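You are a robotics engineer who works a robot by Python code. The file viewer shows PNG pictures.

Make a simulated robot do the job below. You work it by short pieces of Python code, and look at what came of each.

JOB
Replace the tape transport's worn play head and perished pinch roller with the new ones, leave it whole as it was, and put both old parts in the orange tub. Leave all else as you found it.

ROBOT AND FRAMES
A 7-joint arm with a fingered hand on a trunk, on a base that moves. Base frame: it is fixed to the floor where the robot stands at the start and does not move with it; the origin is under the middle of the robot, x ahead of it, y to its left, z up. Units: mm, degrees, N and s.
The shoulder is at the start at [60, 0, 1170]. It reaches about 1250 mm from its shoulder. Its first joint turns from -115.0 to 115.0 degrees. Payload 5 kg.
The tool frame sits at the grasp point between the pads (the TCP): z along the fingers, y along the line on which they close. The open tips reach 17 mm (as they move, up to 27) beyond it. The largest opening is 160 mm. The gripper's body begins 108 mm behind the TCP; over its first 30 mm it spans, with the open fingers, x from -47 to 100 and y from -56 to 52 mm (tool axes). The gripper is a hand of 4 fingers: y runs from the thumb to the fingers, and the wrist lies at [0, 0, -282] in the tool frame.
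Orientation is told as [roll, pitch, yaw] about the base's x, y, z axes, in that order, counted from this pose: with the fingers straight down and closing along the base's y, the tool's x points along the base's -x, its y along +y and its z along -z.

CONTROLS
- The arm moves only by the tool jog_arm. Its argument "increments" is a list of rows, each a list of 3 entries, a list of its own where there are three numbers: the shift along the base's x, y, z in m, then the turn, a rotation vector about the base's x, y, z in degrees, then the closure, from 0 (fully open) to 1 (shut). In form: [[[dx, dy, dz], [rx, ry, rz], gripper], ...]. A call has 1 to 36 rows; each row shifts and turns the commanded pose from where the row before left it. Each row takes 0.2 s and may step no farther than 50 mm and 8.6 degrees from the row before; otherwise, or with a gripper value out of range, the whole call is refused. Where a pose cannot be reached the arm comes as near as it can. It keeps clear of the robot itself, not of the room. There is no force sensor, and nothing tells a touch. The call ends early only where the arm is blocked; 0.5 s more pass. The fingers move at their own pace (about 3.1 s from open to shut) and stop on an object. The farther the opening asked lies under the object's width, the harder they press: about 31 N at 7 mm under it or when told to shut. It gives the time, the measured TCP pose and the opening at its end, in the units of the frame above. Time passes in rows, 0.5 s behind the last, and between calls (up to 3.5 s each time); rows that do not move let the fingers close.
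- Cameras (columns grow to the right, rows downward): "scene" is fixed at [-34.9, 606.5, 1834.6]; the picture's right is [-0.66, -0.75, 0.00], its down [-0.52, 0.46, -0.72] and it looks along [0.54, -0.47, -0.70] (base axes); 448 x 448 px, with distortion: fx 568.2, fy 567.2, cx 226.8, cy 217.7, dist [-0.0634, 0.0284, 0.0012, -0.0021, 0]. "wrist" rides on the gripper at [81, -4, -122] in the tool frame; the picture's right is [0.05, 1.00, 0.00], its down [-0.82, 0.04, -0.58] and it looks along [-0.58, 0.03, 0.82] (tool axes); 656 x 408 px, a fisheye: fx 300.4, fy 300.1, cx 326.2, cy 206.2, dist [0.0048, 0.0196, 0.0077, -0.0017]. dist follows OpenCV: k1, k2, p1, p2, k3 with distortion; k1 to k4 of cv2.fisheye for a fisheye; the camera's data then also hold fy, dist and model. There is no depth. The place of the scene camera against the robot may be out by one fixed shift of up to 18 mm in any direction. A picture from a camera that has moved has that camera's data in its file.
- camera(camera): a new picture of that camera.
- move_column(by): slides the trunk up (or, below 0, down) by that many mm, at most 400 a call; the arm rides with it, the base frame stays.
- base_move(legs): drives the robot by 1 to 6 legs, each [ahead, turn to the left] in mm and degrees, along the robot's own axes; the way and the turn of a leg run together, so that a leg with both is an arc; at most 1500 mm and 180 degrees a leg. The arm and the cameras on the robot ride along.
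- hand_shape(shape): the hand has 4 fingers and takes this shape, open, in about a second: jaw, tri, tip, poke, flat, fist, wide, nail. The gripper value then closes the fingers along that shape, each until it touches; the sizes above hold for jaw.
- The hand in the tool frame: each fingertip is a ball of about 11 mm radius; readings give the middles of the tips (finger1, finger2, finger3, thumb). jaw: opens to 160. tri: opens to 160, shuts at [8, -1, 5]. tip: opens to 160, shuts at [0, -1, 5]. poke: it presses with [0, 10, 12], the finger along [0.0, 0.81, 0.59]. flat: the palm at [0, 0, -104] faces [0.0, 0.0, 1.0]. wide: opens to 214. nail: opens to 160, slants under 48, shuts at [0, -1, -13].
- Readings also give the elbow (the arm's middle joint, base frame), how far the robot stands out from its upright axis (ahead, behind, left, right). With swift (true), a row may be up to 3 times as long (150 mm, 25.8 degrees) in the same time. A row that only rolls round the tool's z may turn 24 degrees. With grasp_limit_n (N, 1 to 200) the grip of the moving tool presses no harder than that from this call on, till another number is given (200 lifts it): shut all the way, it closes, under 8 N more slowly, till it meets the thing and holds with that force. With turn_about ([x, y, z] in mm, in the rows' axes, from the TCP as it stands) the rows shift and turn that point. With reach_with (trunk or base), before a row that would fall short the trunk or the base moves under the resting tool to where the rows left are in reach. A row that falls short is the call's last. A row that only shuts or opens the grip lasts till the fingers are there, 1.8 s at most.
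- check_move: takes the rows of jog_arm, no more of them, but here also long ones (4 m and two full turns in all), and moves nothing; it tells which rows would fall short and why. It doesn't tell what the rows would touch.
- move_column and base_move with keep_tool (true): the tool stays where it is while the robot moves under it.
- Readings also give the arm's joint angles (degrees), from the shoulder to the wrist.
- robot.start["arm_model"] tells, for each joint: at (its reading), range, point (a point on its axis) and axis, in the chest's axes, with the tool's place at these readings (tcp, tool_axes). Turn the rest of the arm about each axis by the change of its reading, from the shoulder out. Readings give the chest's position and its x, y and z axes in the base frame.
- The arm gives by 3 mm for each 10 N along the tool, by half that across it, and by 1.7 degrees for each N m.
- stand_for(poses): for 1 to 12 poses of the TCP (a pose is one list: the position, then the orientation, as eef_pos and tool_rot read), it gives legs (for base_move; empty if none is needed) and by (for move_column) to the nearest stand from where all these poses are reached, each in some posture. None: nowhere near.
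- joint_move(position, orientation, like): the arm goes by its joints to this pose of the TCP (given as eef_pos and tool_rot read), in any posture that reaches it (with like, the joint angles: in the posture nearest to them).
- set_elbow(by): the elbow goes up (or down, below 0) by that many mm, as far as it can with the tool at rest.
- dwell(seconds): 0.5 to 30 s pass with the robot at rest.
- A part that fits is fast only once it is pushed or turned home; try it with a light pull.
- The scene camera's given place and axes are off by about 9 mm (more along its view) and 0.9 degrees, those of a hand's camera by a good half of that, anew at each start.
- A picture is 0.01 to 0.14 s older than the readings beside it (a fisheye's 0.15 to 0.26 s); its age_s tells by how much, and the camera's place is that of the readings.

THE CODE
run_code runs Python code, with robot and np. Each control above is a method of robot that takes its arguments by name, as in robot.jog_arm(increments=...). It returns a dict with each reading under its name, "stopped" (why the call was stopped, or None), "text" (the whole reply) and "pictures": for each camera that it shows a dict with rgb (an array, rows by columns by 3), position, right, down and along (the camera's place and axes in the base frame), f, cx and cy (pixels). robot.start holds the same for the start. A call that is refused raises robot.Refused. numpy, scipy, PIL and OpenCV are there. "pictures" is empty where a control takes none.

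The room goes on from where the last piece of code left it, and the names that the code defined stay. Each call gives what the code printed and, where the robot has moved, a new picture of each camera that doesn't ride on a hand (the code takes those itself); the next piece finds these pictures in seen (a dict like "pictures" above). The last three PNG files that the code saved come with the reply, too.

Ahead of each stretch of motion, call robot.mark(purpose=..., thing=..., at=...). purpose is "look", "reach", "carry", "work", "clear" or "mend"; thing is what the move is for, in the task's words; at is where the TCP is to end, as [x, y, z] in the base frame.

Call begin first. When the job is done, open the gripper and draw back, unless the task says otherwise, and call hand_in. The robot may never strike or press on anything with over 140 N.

Request:
begin()

```text
The code runs in /workdir/runs/start0.
t: 0.0
eef_pos: [575.5, -407.7, 1047.0]
tool_rot: [0.0, 0.0, 0.0]
finger_gap: 159.8
shape: jaw
fingertips: [[29.7, 89.9, 6.8], [0.3, 90.0, 7.1], [-30.3, 89.7, 7.0], [0.1, -92.1, 3.8]]
joint angles: [54.4, 29.7, 21.1, 101.4, -13.2, 51.3, -117.5]
elbow: [235.0, -220.9, 1581.7]
trunk travel left (down, up): [-525.0, 465.0]
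robot x, y, heading: [3.5, 2.4, 0.1]
stands out: [642.0, 310.0, 350.0, 516.0]
chest position: [-0.5, 0.1, 1170.3]
chest axes: [[1.0, 0.0, -0.0001], [0.0, 1.0, 0.0001], [0.0001, -0.0001, 1.0]]
at 0 s; pictures: scene
```

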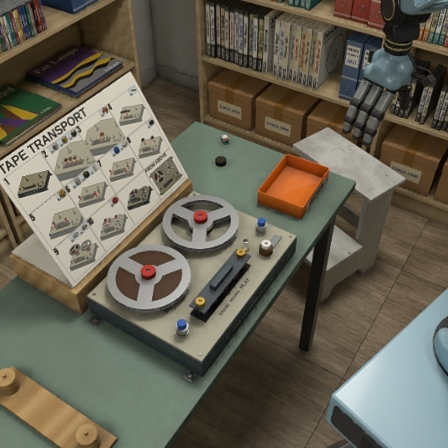

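```python
import json
from PIL import Image
s=robot.start
for k,v in s.items():
    if k=='pictures':
        for c,p in v.items(): print(c,{a:(b if a!='rgb' else b.shape) for a,b in p.items()})
    else: print(k,v)
im=s['pictures']['scene']['rgb']
Image.fromarray(im).resize((1344,1344),Image.LANCZOS).save('s0.png')
r=robot.camera(camera='wrist')
print({a:(b if a!='rgb' else b.shape) for a,b in r['pictures']['wrist'].items()})
Image.fromarray(r['pictures']['wrist']['rgb']).resize((1312,816),Image.LANCZOS).save('w0.png')
print([m for m in dir(robot) if not m.startswith('_')])
```

```text
stopped None
text t: 0.0
eef_pos: [575.5, -407.7, 1047.0]
tool_rot: [0.0, 0.0, 0.0]
finger_gap: 159.8
shape: jaw
fingertips: [[29.7, 89.9, 6.8], [0.3, 90.0, 7.1], [-30.3, 89.7, 7.0], [0.1, -92.1, 3.8]]
joint angles: [54.4, 29.7, 21.1, 101.4, -13.2, 51.3, -117.5]
elbow: [235.0, -220.9, 1581.7]
trunk travel left (down, up): [-525.0, 465.0]
robot x, y, heading: [3.5, 2.4, 0.1]
stands out: [642.0, 310.0, 350.0, 516.0]
chest position: [-0.5, 0.1, 1170.3]
chest axes: [[1.0, 0.0, -0.0001], [0.0, 1.0, 0.0001], [0.0001, -0.0001, 1.0]]
t 0.0
eef_pos [575.5, -407.7, 1047.0]
tool_rot [0.0, 0.0, 0.0]
finger_gap 159.8
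shape jaw
fingertips [[29.7, 89.9, 6.8], [0.3, 90.0, 7.1], [-30.3, 89.7, 7.0], [0.1, -92.1, 3.8]]
joint angles [54.4, 29.7, 21.1, 101.4, -13.2, 51.3, -117.5]
elbow [235.0, -220.9, 1581.7]
trunk travel left (down, up) [-525.0, 465.0]
robot x, y, heading [3.5, 2.4, 0.1]
stands out [642.0, 310.0, 350.0, 516.0]
chest position [-0.5, 0.1, 1170.3]
chest axes [[1.0, 0.0, -0.0001], [0.0, 1.0, 0.0001], [0.0001, -0.0001, 1.0]]
scene {'position': array([ -34.9,  606.5, 1834.6]), 'right': array([-0.6603, -0.751 ,  0.    ]), 'down': array([-0.5236,  0.4603, -0.7169]), 'along': array([ 0.5384, -0.4734, -0.6972]), 'f': 568.2, 'cx': 226.8, 'cy': 217.7, 'fy': 567.2, 'dist': array([-0.0634,  0.0284,  0.0012, -0.0021,  0.    ]), 'model': 'radial', 'age_s': 0.026, 'rgb': (448, 448, 3)}
wrist {'position': array([ 494.7, -412.7, 1168.7]), 'right': array([-5.110e-02,  9.987e-01,  6.000e-04]), 'down': array([0.8155, 0.0414, 0.5773]), 'along': array([ 0.5765,  0.03  , -0.8165]), 'f': 300.4, 'cx': 326.2, 'cy': 206.2, 'fy': 300.1, 'dist': array([ 0.0048,  0.0196,  0.0077, -0.0017]), 'model': 'fisheye', 'age_s': 0.205, 'rgb': (408, 656, 3)}
arm_model {'at': [54.38, 29.73, 21.11, 101.35, -13.24, 51.35, -117.49], 'range': [[-112.0, 112.0], [-18.0, 155.0], [-147.0, 147.0], [2.0, 147.0], [-164.0, 164.0], [-115.0, 115.0], [-172.0, 172.0]], 'point': [[59.9, 0.1, -99.9], [59.9, 0.1, 0.1], [103.2, -60.2, 130.1], [237.1, -220.5, 413.6], [358.0, -294.5, 354.4], [575.1, -407.5, 158.7], [575.1, -407.6, 88.7]], 'axis': [[0.0001, -0.0001, -1.0], [0.8129, 0.5824, 0.0], [0.2888, -0.403, 0.8684], [0.5762, 0.7976, 0.1786], [0.6928, -0.3607, -0.6245], [0.4616, 0.8871, -0.0003], [0.0, -0.0004, -1.0]], 'slides': [False, False, False, False, False, False, False], 'tcp': [575.1, -407.6, -123.0], 'tool_axes': [[-1.0, -0.0001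, 0.0], [-0.0001, 1.0, -0.0004], [0.0, -0.0004, -1.0]]}
{'position': array([ 494.7, -412.7, 1168.7]), 'right': array([-5.110e-02,  9.987e-01,  6.000e-04]), 'down': array([0.8155, 0.0414, 0.5773]), 'along': array([ 0.5765,  0.03  , -0.8165]), 'f': 300.4, 'cx': 326.2, 'cy': 206.2, 'fy': 300.1, 'dist': array([ 0.0048,  0.0196,  0.0077, -0.0017]), 'model': 'fisheye', 'age_s': 0.205, 'rgb': (408, 656, 3)}
['Refused', 'start']
at 0 s; pictures: s0.png, w0.png
```

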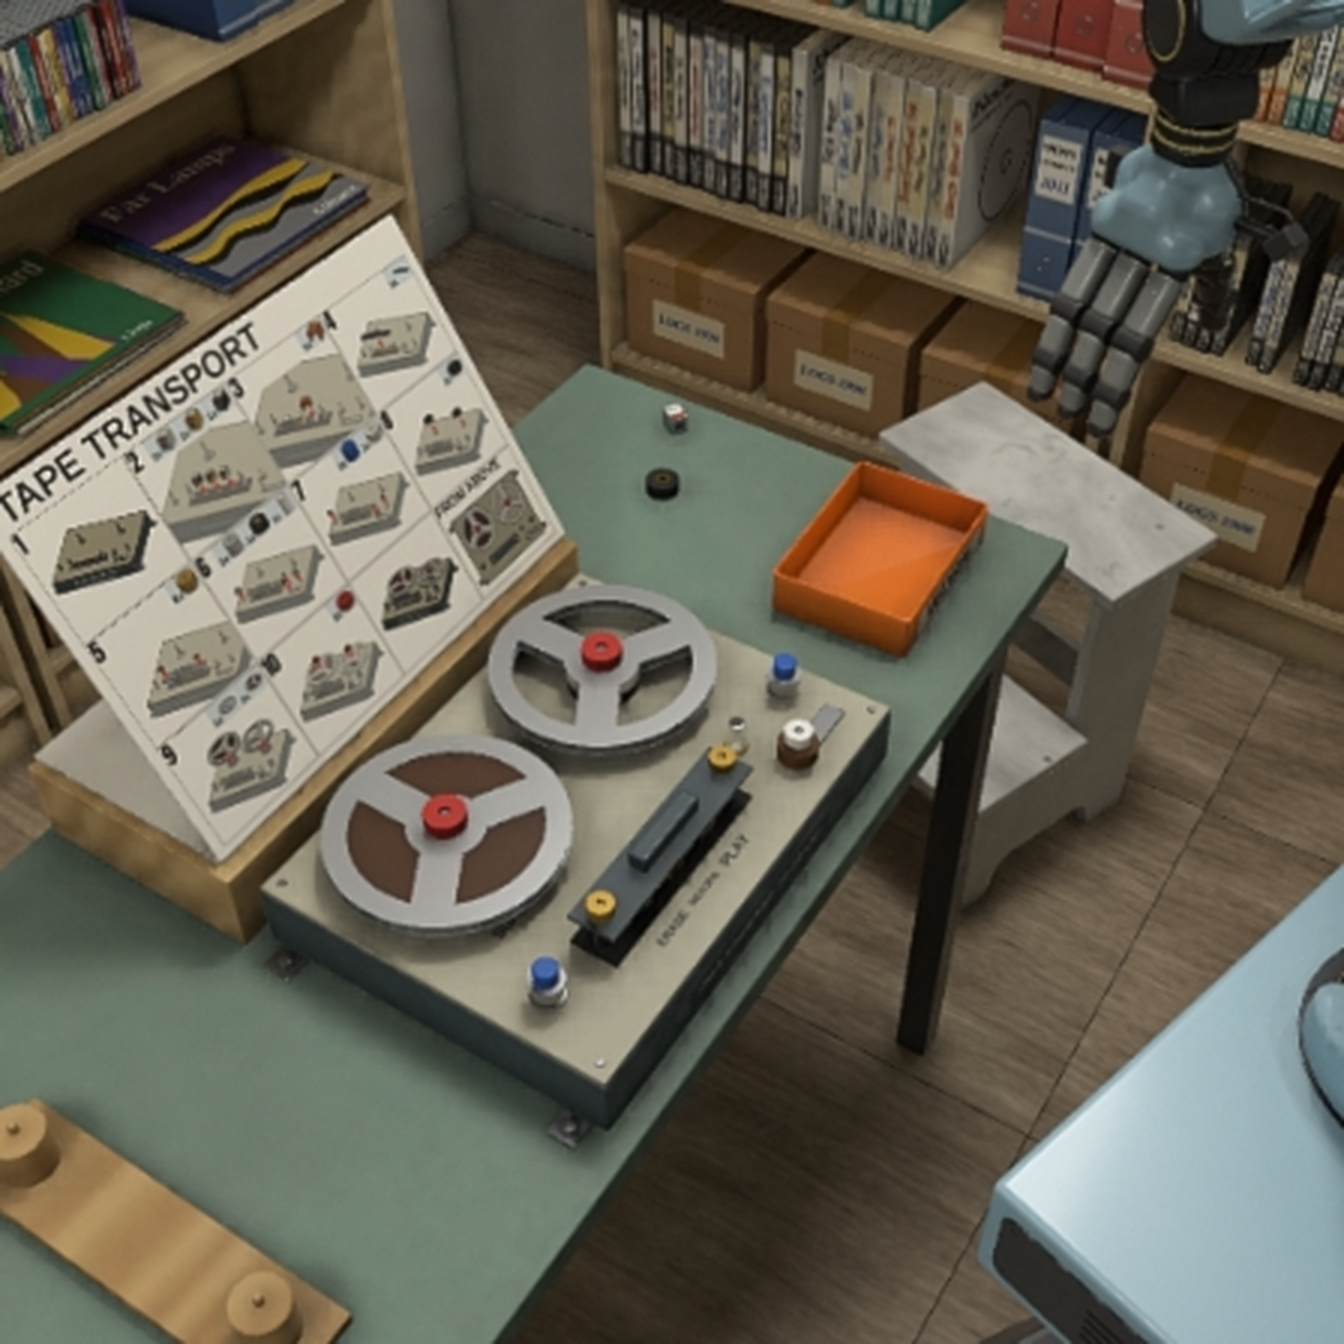

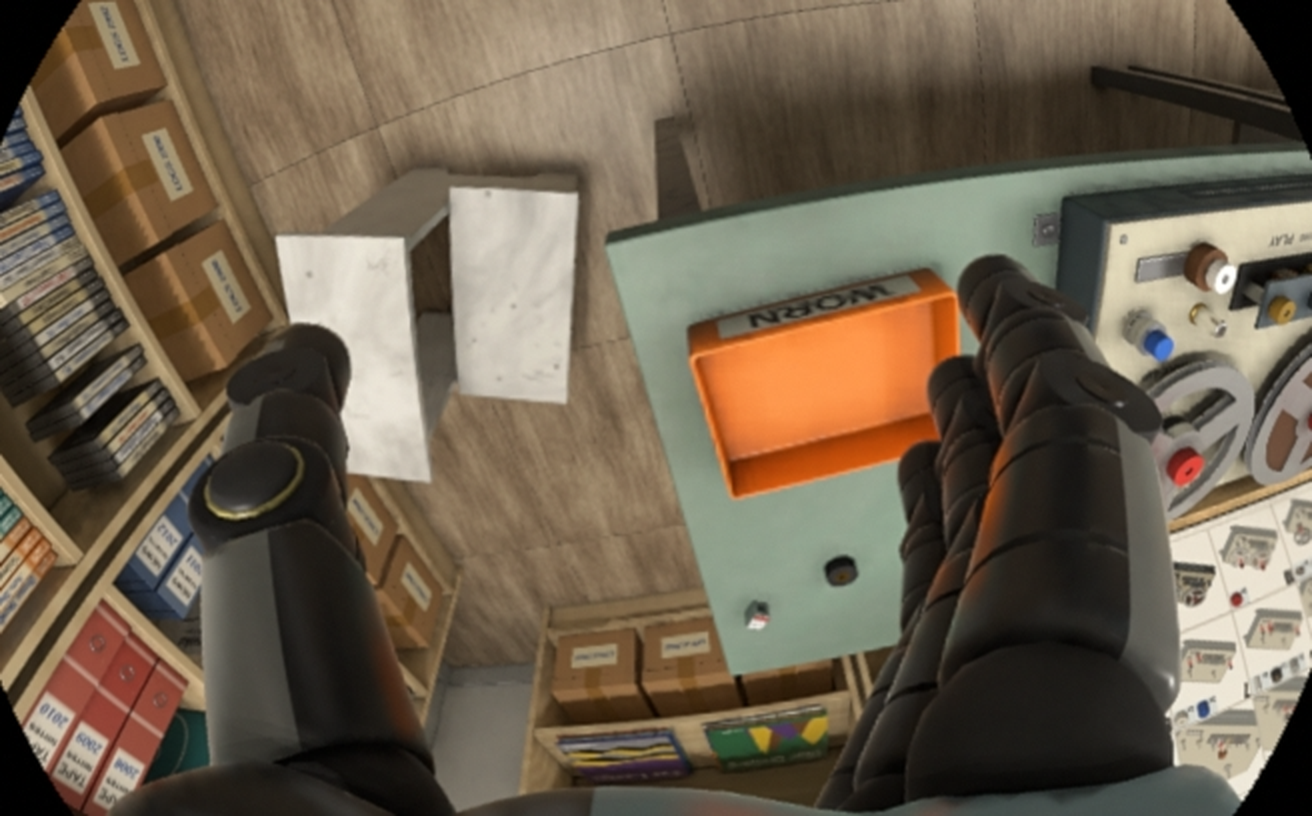

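```python
import cv2
from scipy.spatial.transform import Rotation as Rot
S0=s['pictures']['scene']; W0=r['pictures']['wrist']
def Rcam(p): return np.stack([p['right'],p['down'],p['along']],1)
def KK(p): return np.array([[p['f'],0,p['cx']],[0,p.get('fy',p['f']),p['cy']],[0,0,1.]])
def ray(p,uv):
    uv=np.array(uv,float).reshape(-1,1,2)
    if p['model']=='fisheye': n=cv2.fisheye.undistortPoints(uv,KK(p),np.array(p['dist'],float))
    else: n=cv2.undistortPoints(uv,KK(p),np.array(p['dist'],float))
    n=n.reshape(-1,2); d=np.c_[n,np.ones(len(n))]@Rcam(p).T
    d/=np.linalg.norm(d,axis=1,keepdims=True)
    return d[0] if len(d)==1 else d
def proj(p,X):
    X=np.array(X,float).reshape(-1,3); c=(X-p['position'])@Rcam(p)
    if p['model']=='fisheye':
        rr=np.hypot(c[:,0],c[:,1]); th=np.arctan2(rr,c[:,2]); k=p['dist']
        td=th*(1+k[0]*th**2+k[1]*th**4+k[2]*th**6+k[3]*th**8)
        u=np.c_[p['f']*td*c[:,0]/np.maximum(rr,1e-9)+p['cx'],p['fy']*td*c[:,1]/np.maximum(rr,1e-9)+p['cy']]
    else:
        u=cv2.projectPoints(c,np.zeros(3),np.zeros(3),KK(p),np.array(p['dist'],float))[0].reshape(-1,2)
    return u[0] if len(u)==1 else u
def onz(p,uv,z):
    d=ray(p,uv); 
    if d.ndim==1: return p['position']+d*(z-p['position'][2])/d[2]
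    return p['position']+d*((z-p['position'][2])/d[:,2:3])
def tri(obs):
    A=np.zeros((3,3));b=np.zeros(3)
    for p,uv in obs:
        d=ray(p,uv);M=np.eye(3)-np.outer(d,d);A+=M;b+=M@p['position']
    X=np.linalg.solve(A,b)
    return X,[np.round(proj(p,X)-np.array(uv),1) for p,uv in obs]
def s3(u,v,k=3): return ((u+.5)/k-.5,(v+.5)/k-.5)
for n,a,b in [('new head',(675,412),(757,618)),('new roller',(662,479),(843,574)),('white cap',(798,731),(1223,278)),('nutR',(722,754),(1283,311)),('blueR',(785,662),(1161,346)),('redR',(601,645),(1187,468)),('table corner',(1065,543),(607,242)),('table far corner',(588,366),(732,675)),('deck screw',(871,709),(1123,239))]:
    print(n,tri([(S0,s3(*a)),(W0,s3(*b,2))]))
def crop(p,box,k,name):
    im=Image.fromarray(p['rgb']).crop(box); im=im.resize((im.width*k,im.height*k),Image.BICUBIC); im.save(name)
crop(S0,(0,60,200,300),6,'a.png')
crop(S0,(150,200,310,350),8,'b.png')
crop(W0,(520,90,656,250),7,'c.png')
```

```text
new head (array([ 986.1716991 , -286.67831853,  833.22356419]), [array([0.9, 3.5]), array([-1. ,  5.2])])
new roller (array([ 920.85090573, -213.66496067,  828.84658697]), [array([1.1, 2.9]), array([-0.6,  4.6])])
white cap (array([563.27347727, -39.20433004, 899.20165847]), [array([1., 1.]), array([0.2, 2.5])])
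nutR (array([572.73344599,  28.43659884, 912.8408319 ]), [array([1.5, 1.6]), array([0.2, 3.5])])
blueR (array([617.36556628, -78.2638541 , 904.90372897]), [array([1.3, 1.6]), array([0.2, 3.7])])
redR (array([718.26628166,  22.45180886, 910.38187796]), [array([1.7, 2.8]), array([-0.1,  4.7])])
table corner (array([ 614.83470987, -432.58744789,  831.46652729]), [array([1. , 0.7]), array([0.7, 2.6])])
table far corner (array([1127.6305265, -288.9965229,  815.2331187]), [array([0.5, 2.8]), array([-0.9,  3.5])])
deck screw (array([ 560.33402972, -117.36931251,  872.57132582]), [array([0.9, 0.7]), array([0.2, 2.1])])
at 0 s; pictures: a.png, b.png, c.png
```

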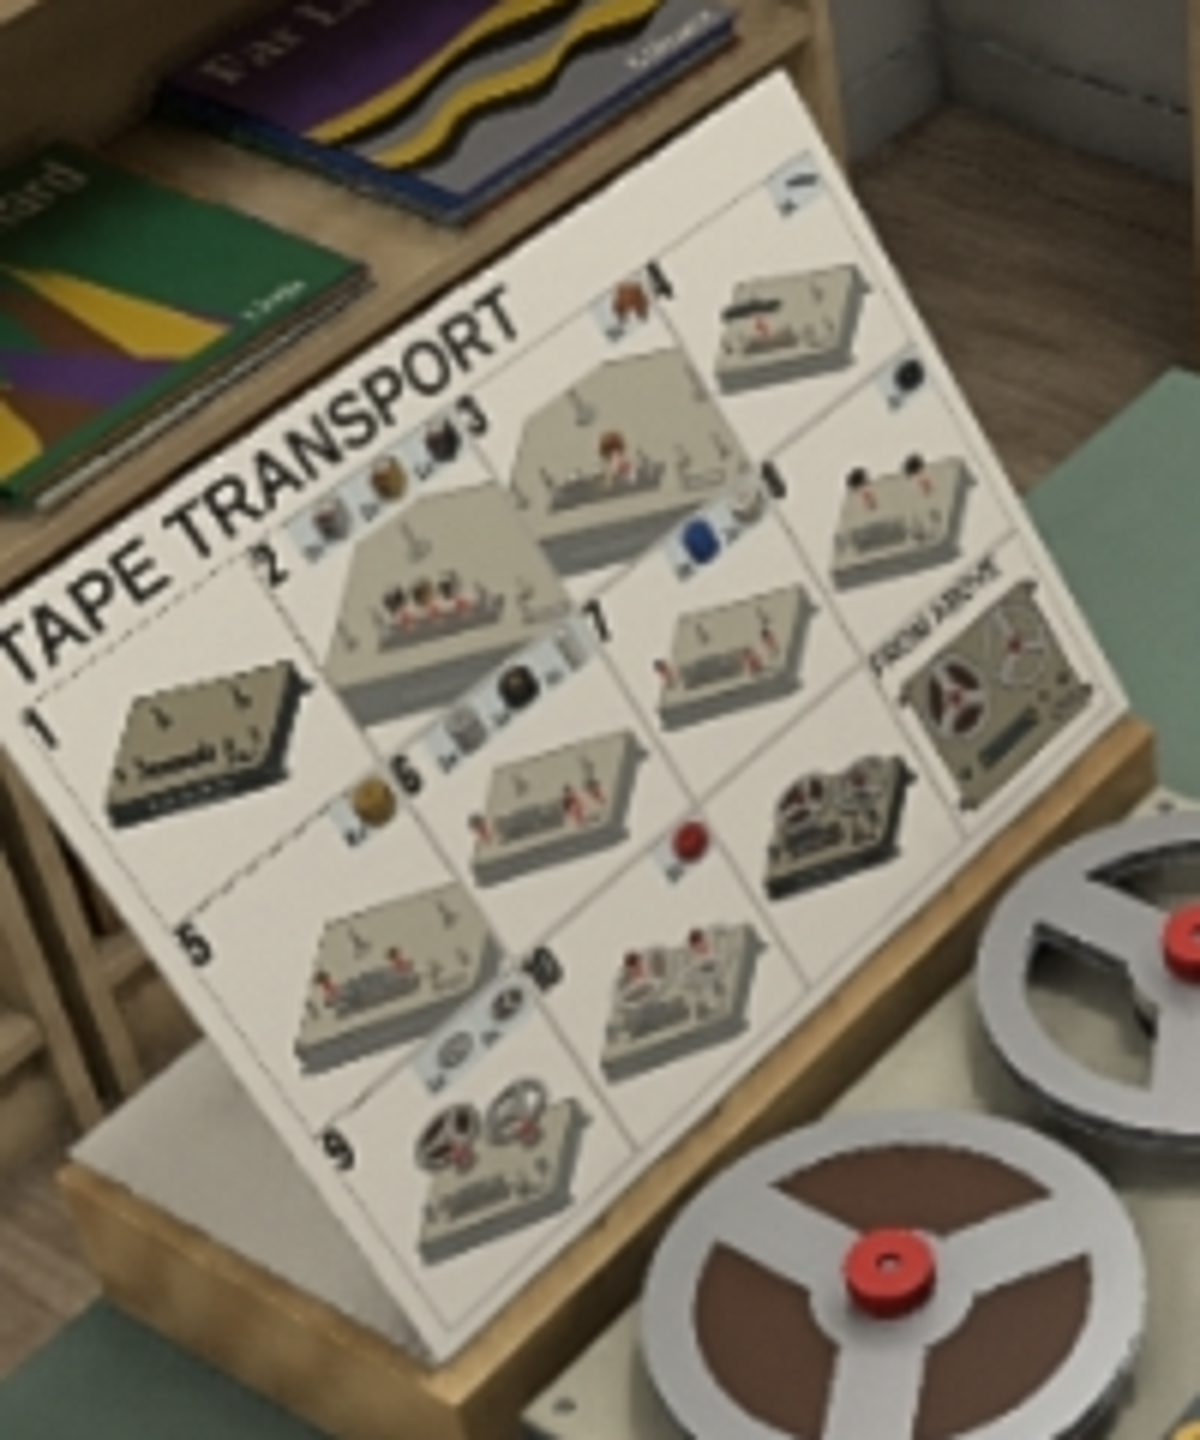

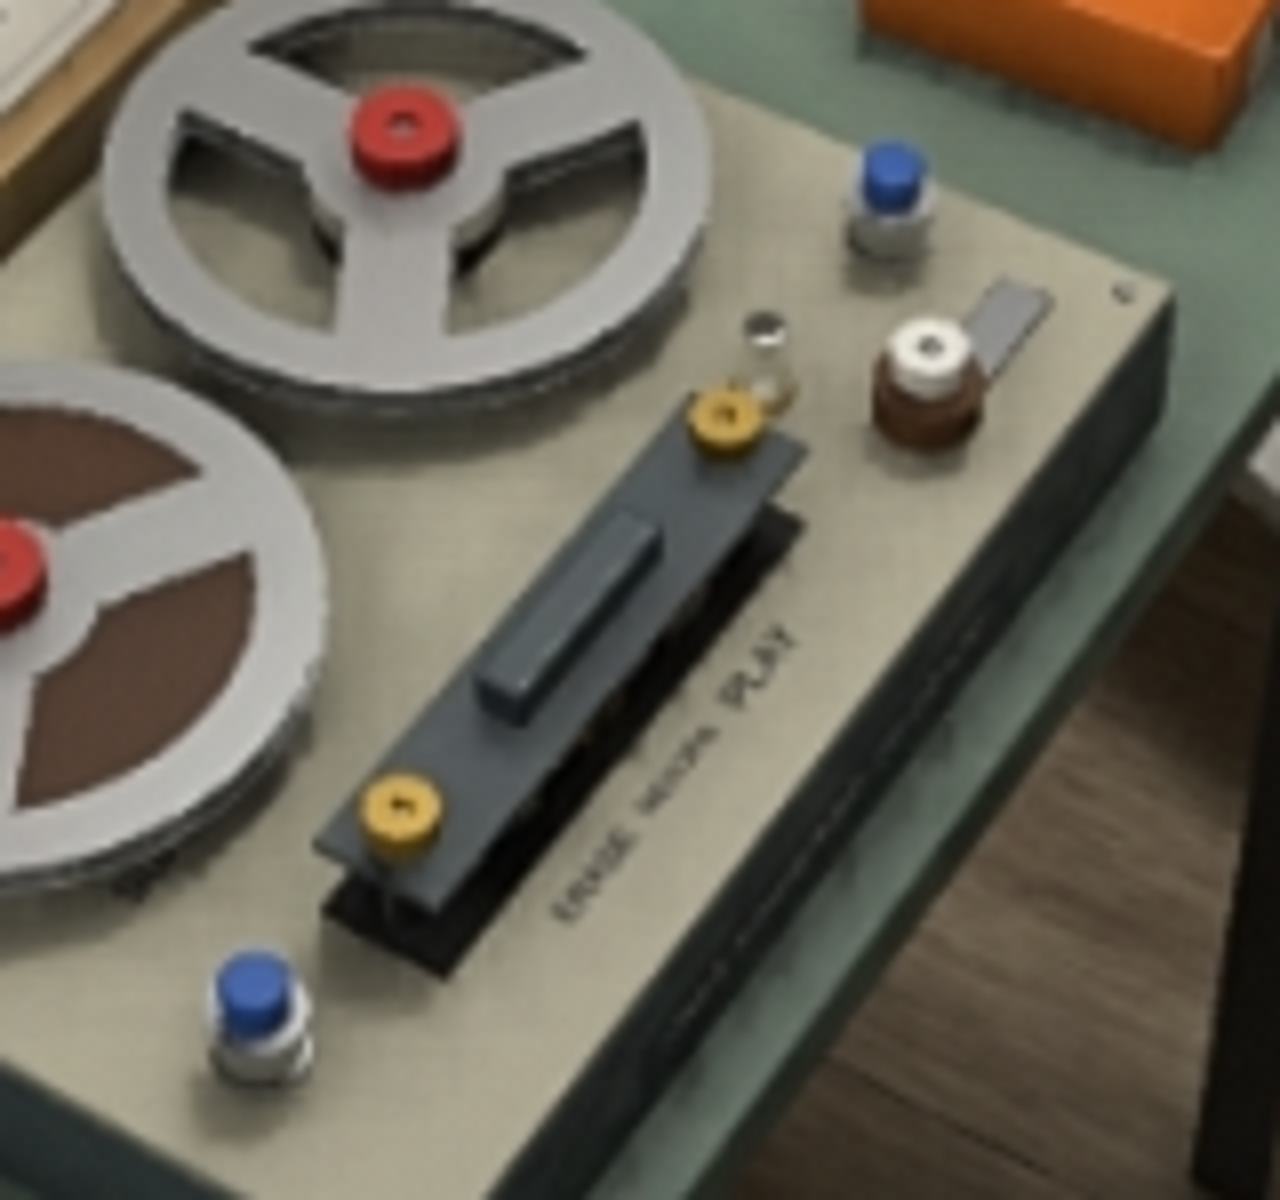

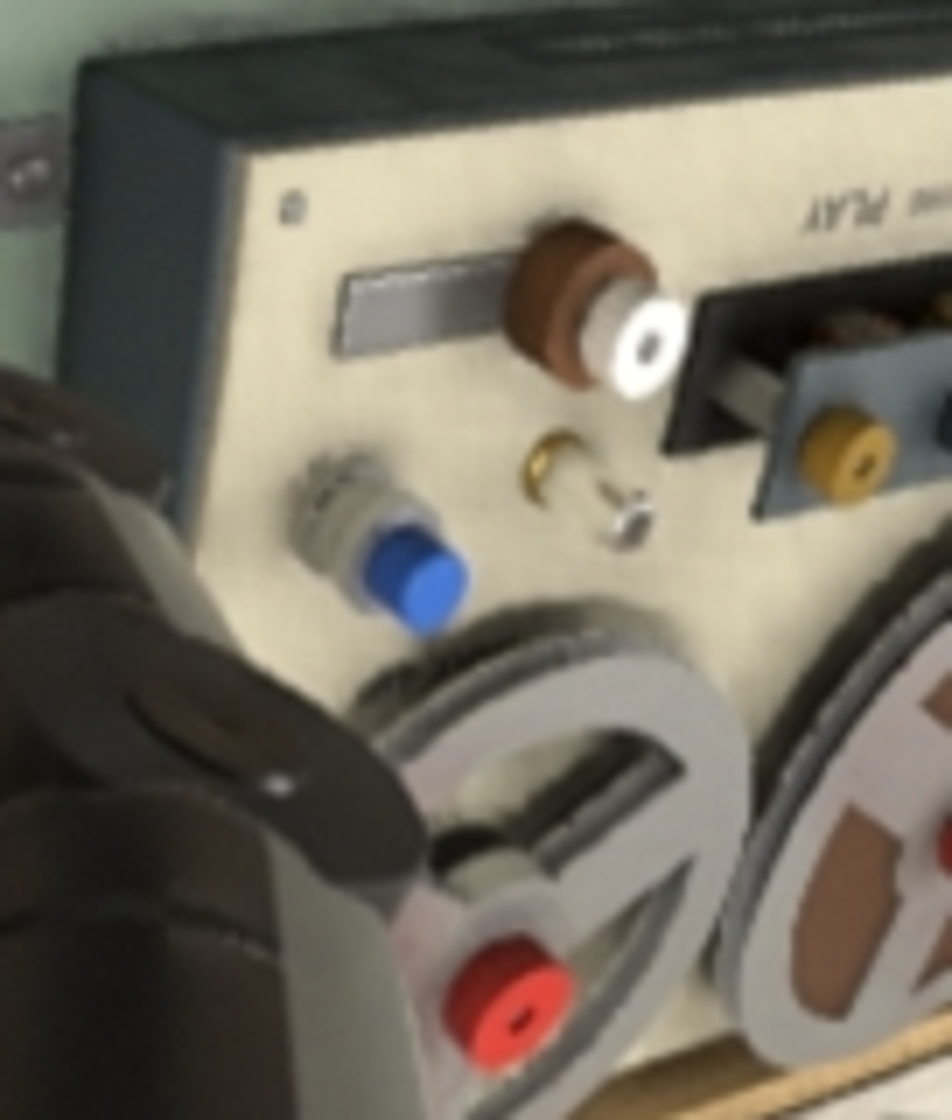

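```python
def ortho(p,x0,x1,y0,y1,z,res=1.0,name=None,grid=50):
    # rows: x decreasing (far at top), cols: y decreasing (left at left)
    xs=np.arange(x1,x0,-res); ys=np.arange(y1,y0,-res)
    X,Y=np.meshgrid(xs,ys,indexing='ij')
    uv=proj(p,np.c_[X.ravel(),Y.ravel(),np.full(X.size,z)]).reshape(X.shape+(2,)).astype(np.float32)
    im=cv2.remap(p['rgb'],uv[...,0],uv[...,1],cv2.INTER_CUBIC)
    if grid:
        for x in np.arange(np.ceil(x0/grid)*grid,x1,grid):
            rr=int(round((x1-x)/res)); im[rr:rr+1,::4]=(255,255,0) if rr<im.shape[0] else 0; cv2.putText(im,str(int(x)),(2,rr-2),0,0.4,(255,255,0),1)
        for y in np.arange(np.ceil(y0/grid)*grid,y1,grid):
            cc=int(round((y1-y)/res)); im[::4,cc:cc+1]=(255,255,0); cv2.putText(im,str(int(y)),(cc+2,12),0,0.4,(255,255,0),1)
    if name: Image.fromarray(im).save(name)
    return im
ortho(S0,350,1150,-500,800,822,1.0,'a.png')
ortho(S0,400,900,-200,450,872,0.5,'b.png')
for n,a in [('card BR',(565,537)),('card BL',(217,858))]: print(n,onz(S0,s3(*a),862))
for n,a in [('nutL',(600,902)),('nutR',(722,754))]: print(n,onz(S0,s3(*a),913))
for n,a in [('FL',(606,1087)),('FR',(890,707)),('BL',(263,884))]: print(n,onz(S0,s3(*a),872))
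```

```text
card BR [895.2427952 -74.8027861 862.       ]
card BL [779.49957041 342.3082401  862.        ]
nutL [532.49714841 180.67657246 913.        ]
nutR [578.32436715  27.74386193 913.        ]
FL [439.76503587 253.54425002 872.        ]
FR [ 555.31855389 -130.84969709  872.        ]
BL [728.5460537 332.3999179 872.       ]
at 0 s; pictures: a.png, b.png
```

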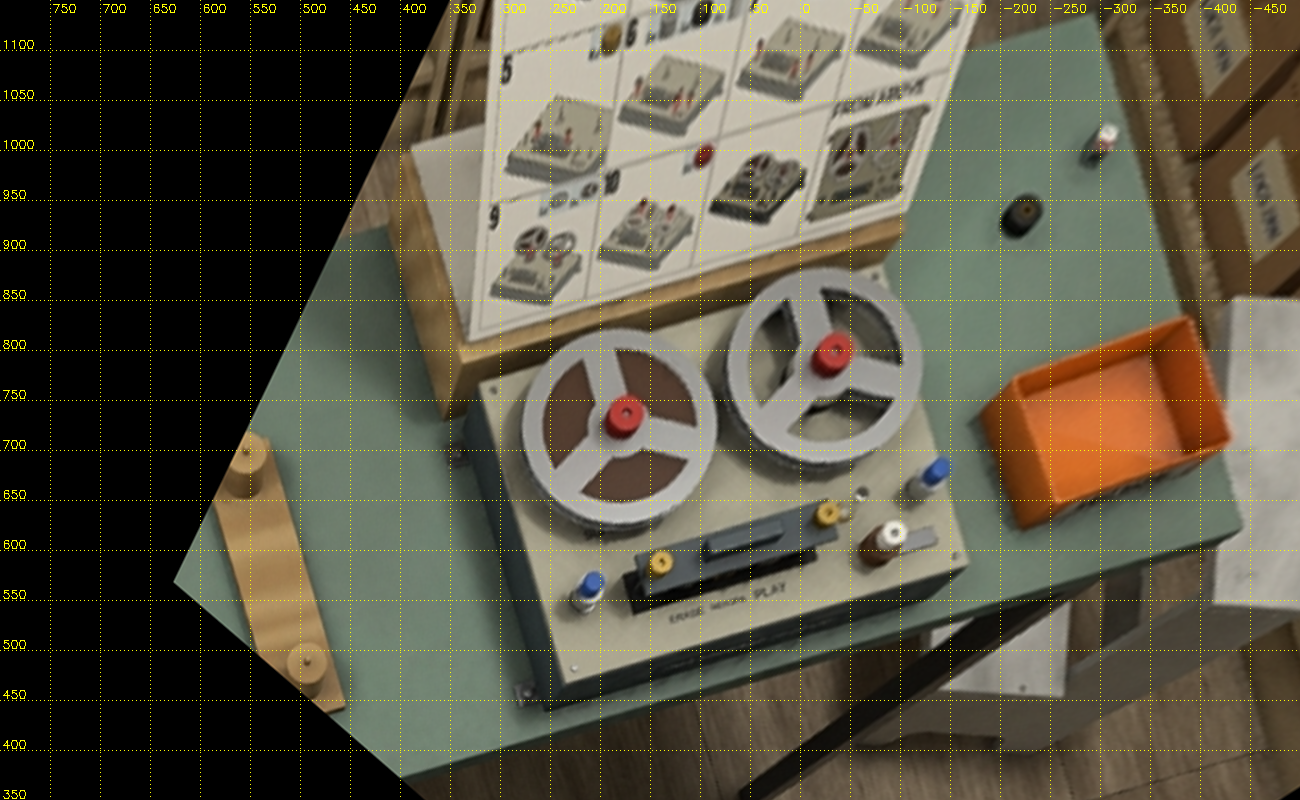

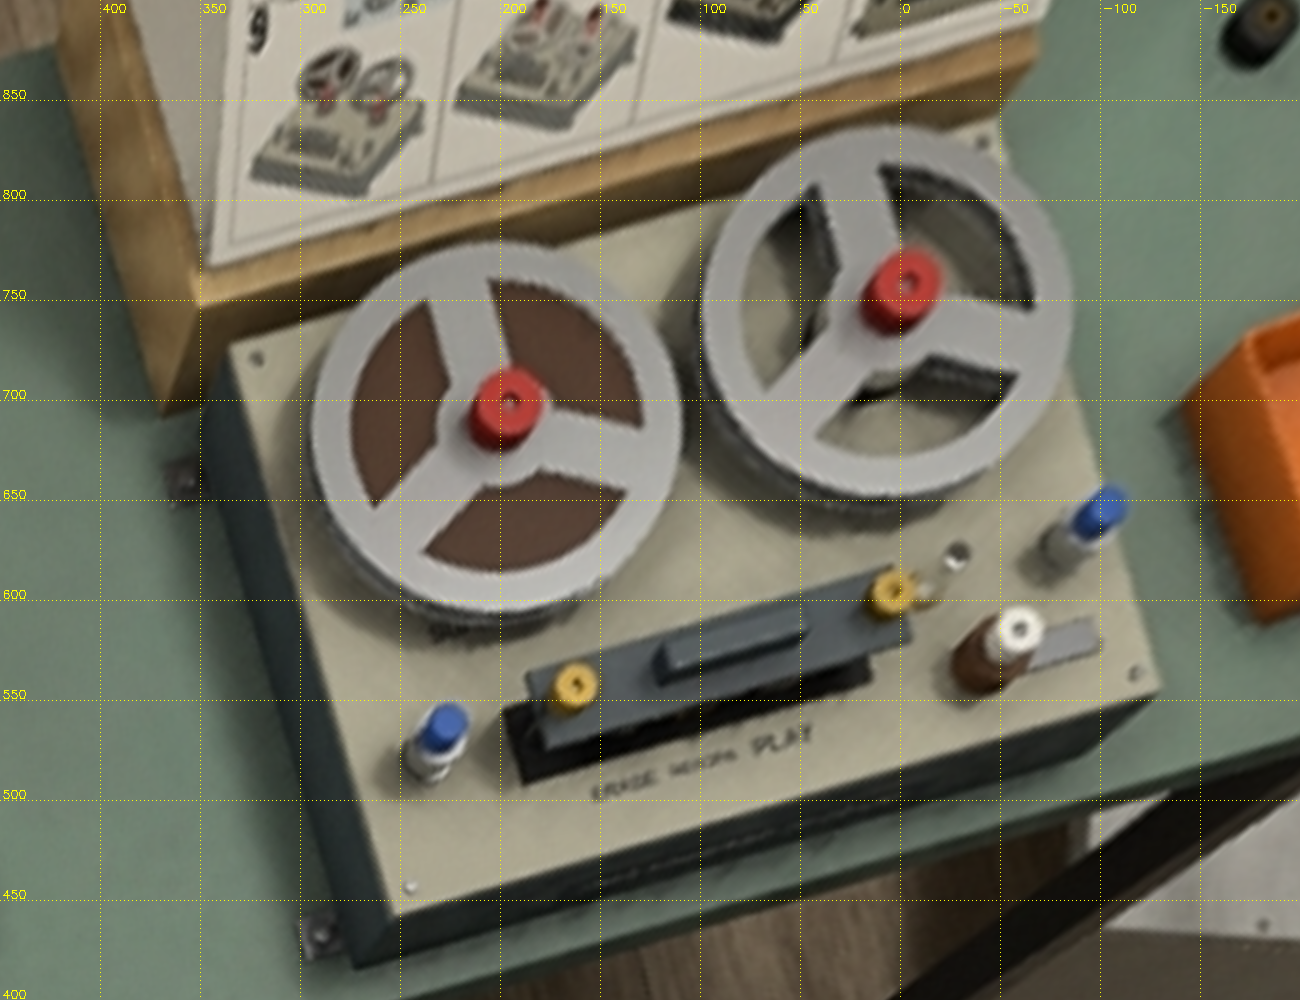

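```python
R0=np.diag([-1.,1,-1])
def Rof(rpy): return Rot.from_euler('xyz',rpy,degrees=True).as_matrix()@R0
def rpyof(R): return Rot.from_matrix(R@R0.T).as_euler('xyz',degrees=True)
cmd={'p':np.array(s['eef_pos'],float),'R':Rof(s['tool_rot']),'g':0.0}
last={}
def show(r):
    last.clear(); last.update(r)
    print('t',r.get('t'),'pos',r['eef_pos'],'rot',r['tool_rot'],'gap',r['finger_gap'],'stop',r['stopped'],'| cmd',np.round(cmd['p'],1),np.round(rpyof(cmd['R']),1),round(cmd['g'],3))
    print('   tips',r.get('fingertips'),'q',r.get('joint angles'))
def rows_to(p0,Ra,g0,p1,Rb,g1,step=40,astep=7.5,n=None,ease=True):
    dp=np.array(p1,float)-p0; rv=Rot.from_matrix(Rb@Ra.T).as_rotvec(degrees=True)
    if n is None:
        n=int(max(1,np.ceil(max(np.linalg.norm(dp)/step,np.linalg.norm(rv)/astep))))
    w=np.ones(n)
    if ease and n>=3:
        w=np.r_[0.5,np.ones(n-1),0.5]
    w=w/w.sum(); c=np.cumsum(w)
    return [[list(dp*wi/1000),list(rv*wi),float(g0+(g1-g0)*ci)] for wi,ci in zip(w,c)]
def plan(wps):
    p,R,g=cmd['p'].copy(),cmd['R'].copy(),cmd['g']; rows=[]
    for w in wps:
        p1=np.array(w.get('p',p),float); R1=Rof(w['rot']) if 'rot' in w else w.get('R',R); g1=w.get('g',g)
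        rows+=rows_to(p,R,g1 if w.get('gnow') else g,p1,R1,g1,w.get('step',40),w.get('astep',7.5),w.get('n'),w.get('ease',True))
        p,R,g=p1,R1,g1
    return rows,p,R,g
def go(*wps,**kw):
    rows,p,R,g=plan(wps)
    for i in range(0,len(rows),36):
        r=robot.jog_arm(increments=rows[i:i+36],**kw)
        if r['stopped']: print('STOPPED',r['text']); break
    cmd.update(p=p,R=R,g=g); show(r); return r
def chk(*wps):
    rows,p,R,g=plan(wps); r=robot.check_move(increments=rows); print(len(rows),r['text'])
pics={}
def snap(name,k=2,save=True):
    r=robot.camera(camera='wrist'); p=dict(r['pictures']['wrist']); p['tcp']=np.array(last['eef_pos'],float); p['R']=Rof(last['tool_rot']); p['tips']=last.get('fingertips'); p['gap']=last['finger_gap']
    pics[name]=p
    if save: Image.fromarray(p['rgb']).resize((656*k,408*k),Image.BICUBIC).save(name+'.png')
    return p
W0['tcp']=np.array(s['eef_pos']);W0['R']=Rof(s['tool_rot']);pics['w0']=W0
chk(dict(p=[700,90,1070],rot=[0,-18,16.5]))
robot.mark(purpose='look',thing='tape transport and its card',at=[700,90,1070])
r=robot.hand_shape(shape='tip'); show(r)
r=go(dict(p=[700,90,1070],rot=[0,-18,16.5],step=45))
print(r['text']); print(r['pictures'].keys())
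snap('w1')
```

```text
14 every row is in reach
fingertips at the last pose, as now bent (base frame): [[649.0, 169.0, 1054.0], [676.0, 177.0, 1064.0], [704.0, 185.0, 1073.0], [727.0, 2.0, 1066.0]]
t 0.9 pos [575.5, -407.7, 1047.0] rot [0.0, 0.0, 0.0] gap 159.8 stop None | cmd [ 575.5 -407.7 1047. ] [0. 0. 0.] 0.0
   tips [[30.0, 117.7, -9.3], [0.3, 90.0, 7.1], [-30.3, 117.6, -9.1], [-0.1, -92.9, 4.4]] q [54.4, 29.7, 21.1, 101.3, -13.2, 51.4, -117.5]
t 4.0 pos [701.9, 91.7, 1072.7] rot [-0.1, -18.0, 16.5] gap 159.8 stop None | cmd [ 700.   90. 1070.] [  0.  -18.   16.5] 0.0
   tips [[29.9, 122.1, -11.4], [-0.5, 90.3, 6.4], [-29.8, 122.1, -12.0], [-0.1, -92.9, 4.4]] q [18.3, 21.1, 30.0, 115.3, -16.5, 29.2, -85.0]
t: 4.0
eef_pos: [701.9, 91.7, 1072.7]
tool_rot: [-0.1, -18.0, 16.5]
finger_gap: 159.8
shape: tip
fingertips: [[29.9, 122.1, -11.4], [-0.5, 90.3, 6.4], [-29.8, 122.1, -12.0], [-0.1, -92.9, 4.4]]
joint angles: [18.3, 21.1, 30.0, 115.3, -16.5, 29.2, -85.0]
elbow: [266.9, -47.6, 1622.6]
joints allow a turn about the tool's z of: [330.0, -130.0]
trunk travel left (down, up): [-525.0, 465.0]
robot x, y, heading: [3.5, 2.4, 0.1]
stands out: [749.0, 310.0, 350.0, 350.0]
chest position: [-0.5, 0.1, 1170.3]
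chest axes: [[1.0, -0.0001, -0.0001], [0.0001, 1.0, 0.0001], [0.0001, -0.0001, 1.0]]
dict_keys([])
at 4 s; pictures: scene, w1.png
```

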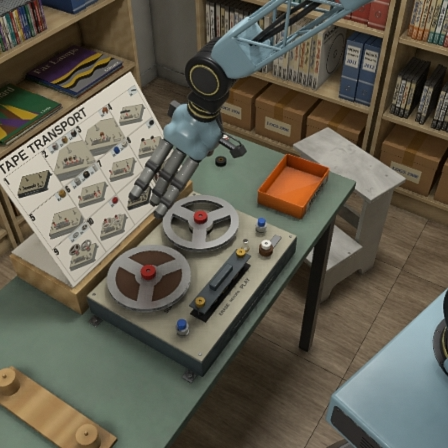

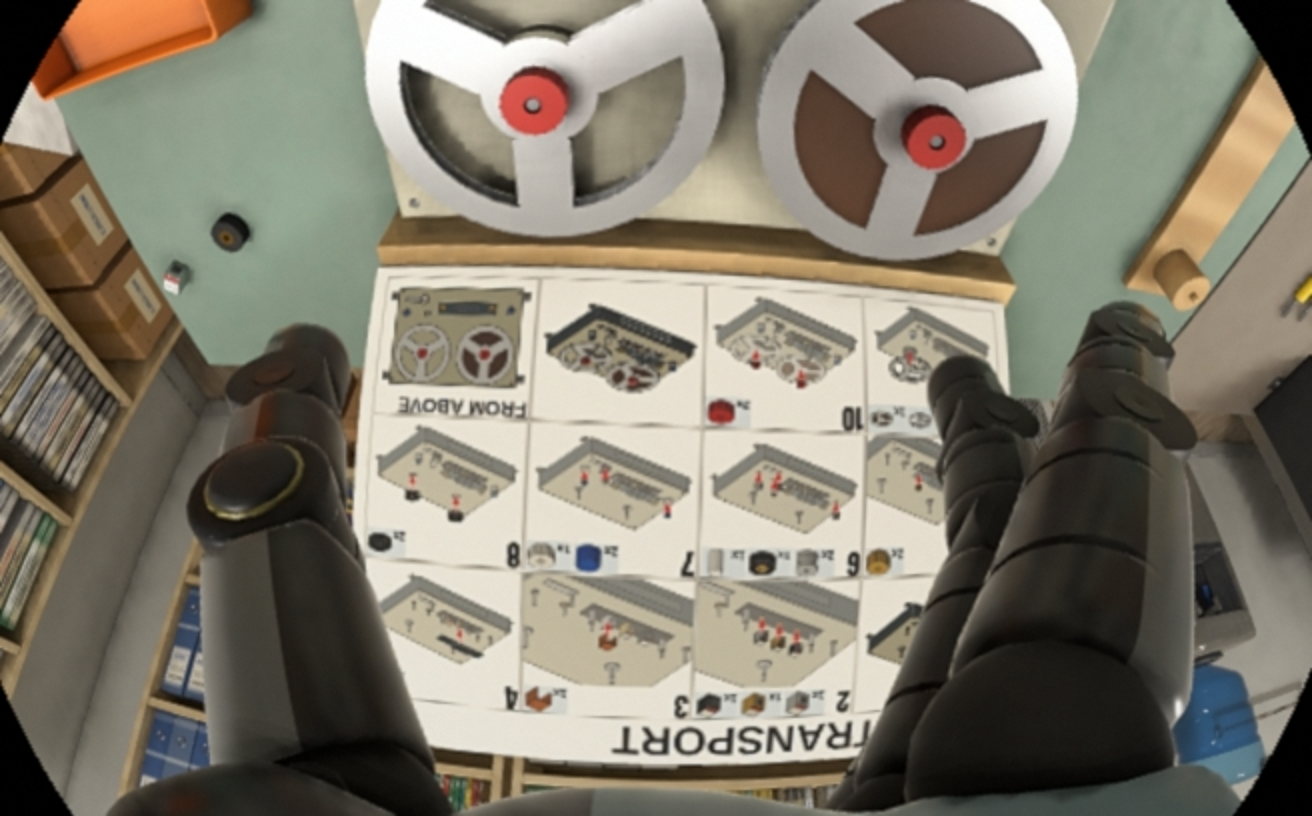

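```python
def cropr(p,box,k,name,rot=180):
    im=Image.fromarray(p['rgb']).crop(box); im=im.resize((im.width*k,im.height*k),Image.LANCZOS).rotate(rot,expand=True); im.save(name)
W1=pics['w1']
cropr(W1,(250,275,440,370),8,'a.png')
cropr(W1,(255,205,480,295),7,'b.png')
cropr(W1,(175,130,360,345),6,'c.png')
print(W1['position'],W1['along'])
```

```text
[ 593.    54.3 1163.3] [ 0.7596  0.2556 -0.5981]
at 4 s; pictures: a.png, b.png, c.png
```

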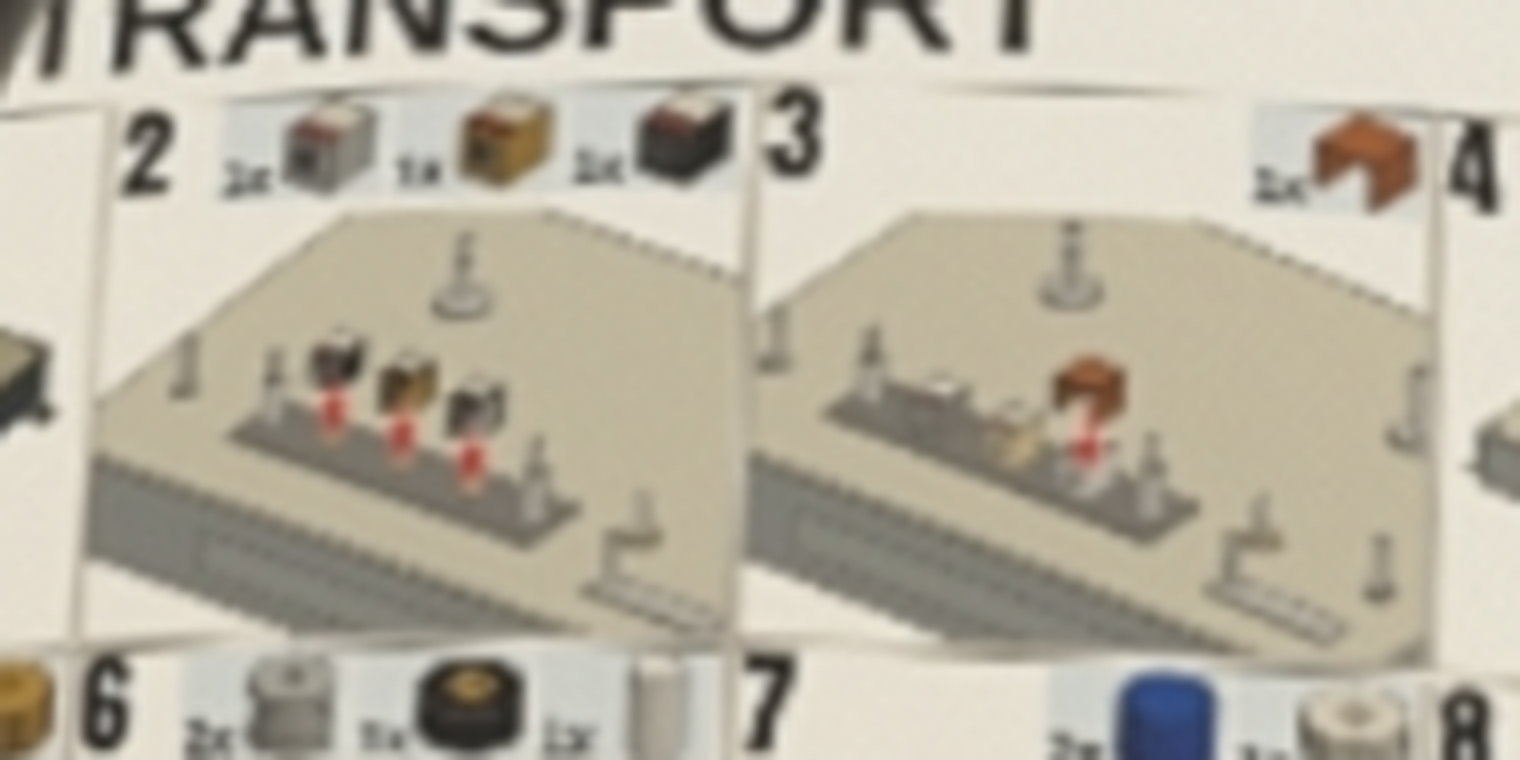

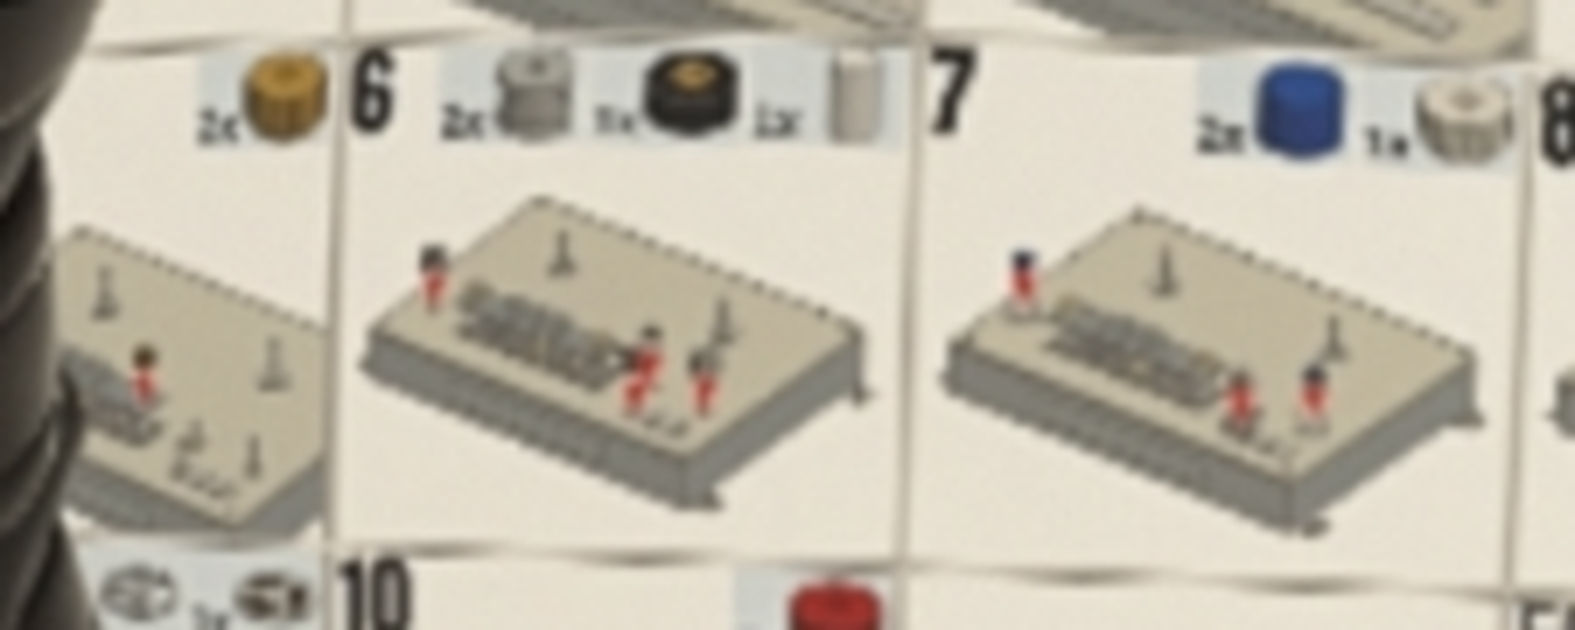

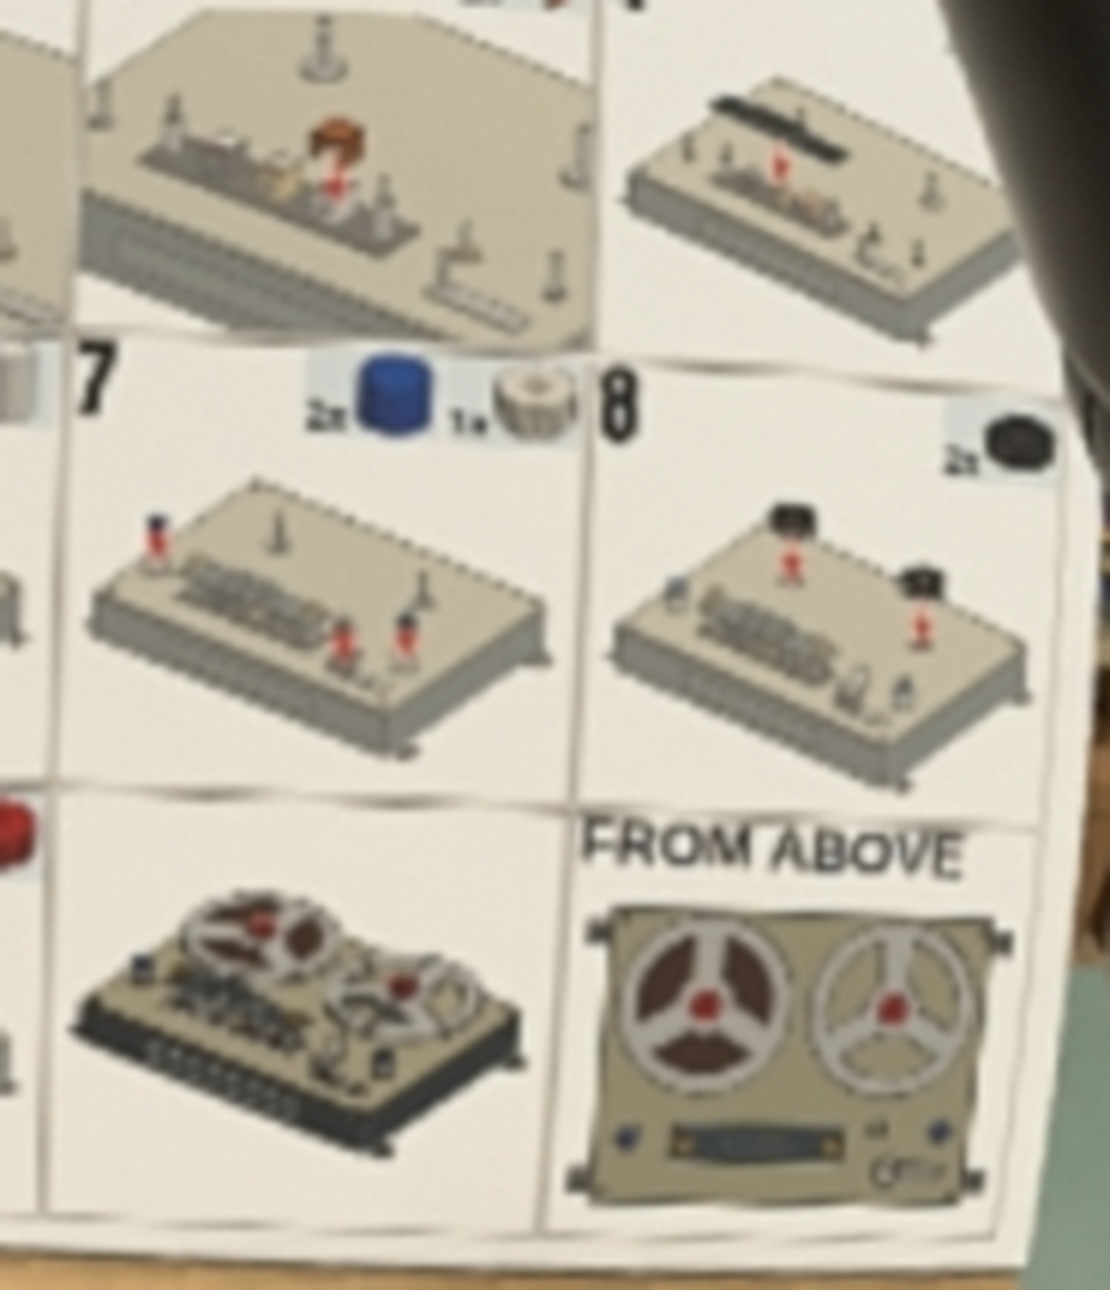

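```python
chk(dict(p=[620,52,1010],rot=[0,0,61.5]),dict(p=[575,28,970],rot=[0,0,106.5]),dict(p=[575,28,890]))
robot.mark(purpose='reach',thing='right brass nut of the head cover',at=[575,28,912])
r=go(dict(p=[600,45,1020],rot=[0,0,61.5],g=0.3))
print(r['text'])
snap('w2')
```

```text
17 every row is in reach
fingertips at the last pose, as now bent (base frame): [[467.0, -35.0, 901.0], [489.0, 3.0, 883.0], [450.0, 23.0, 901.0], [664.0, 55.0, 885.0]]
t 6.1 pos [599.6, 44.4, 1018.8] rot [-0.1, -0.1, 61.4] gap 116.0 stop None | cmd [ 600.   45. 1020.] [ 0.   0.  61.5] 0.3
   tips [[29.7, 124.7, -15.9], [0.3, 67.7, 6.9], [-30.1, 121.4, -10.5], [0.3, -69.8, 5.2]] q [29.3, 24.7, 40.6, 119.9, -23.5, 43.2, -125.2]
t: 6.1
eef_pos: [599.6, 44.4, 1018.8]
tool_rot: [-0.1, -0.1, 61.4]
finger_gap: 116.0
shape: tip
fingertips: [[29.7, 124.7, -15.9], [0.3, 67.7, 6.9], [-30.1, 121.4, -10.5], [0.3, -69.8, 5.2]]
joint angles: [29.3, 24.7, 40.6, 119.9, -23.5, 43.2, -125.2]
elbow: [279.4, -91.9, 1611.5]
joints allow a turn about the tool's z of: [360.0, -80.0]
trunk travel left (down, up): [-525.0, 465.0]
robot x, y, heading: [3.5, 2.4, 0.1]
stands out: [692.0, 310.0, 350.0, 350.0]
chest position: [-0.5, 0.3, 1170.3]
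chest axes: [[1.0, 0.0, -0.0001], [0.0, 1.0, -0.0001], [0.0001, 0.0001, 1.0]]
at 6 s; pictures: scene, w2.png
```

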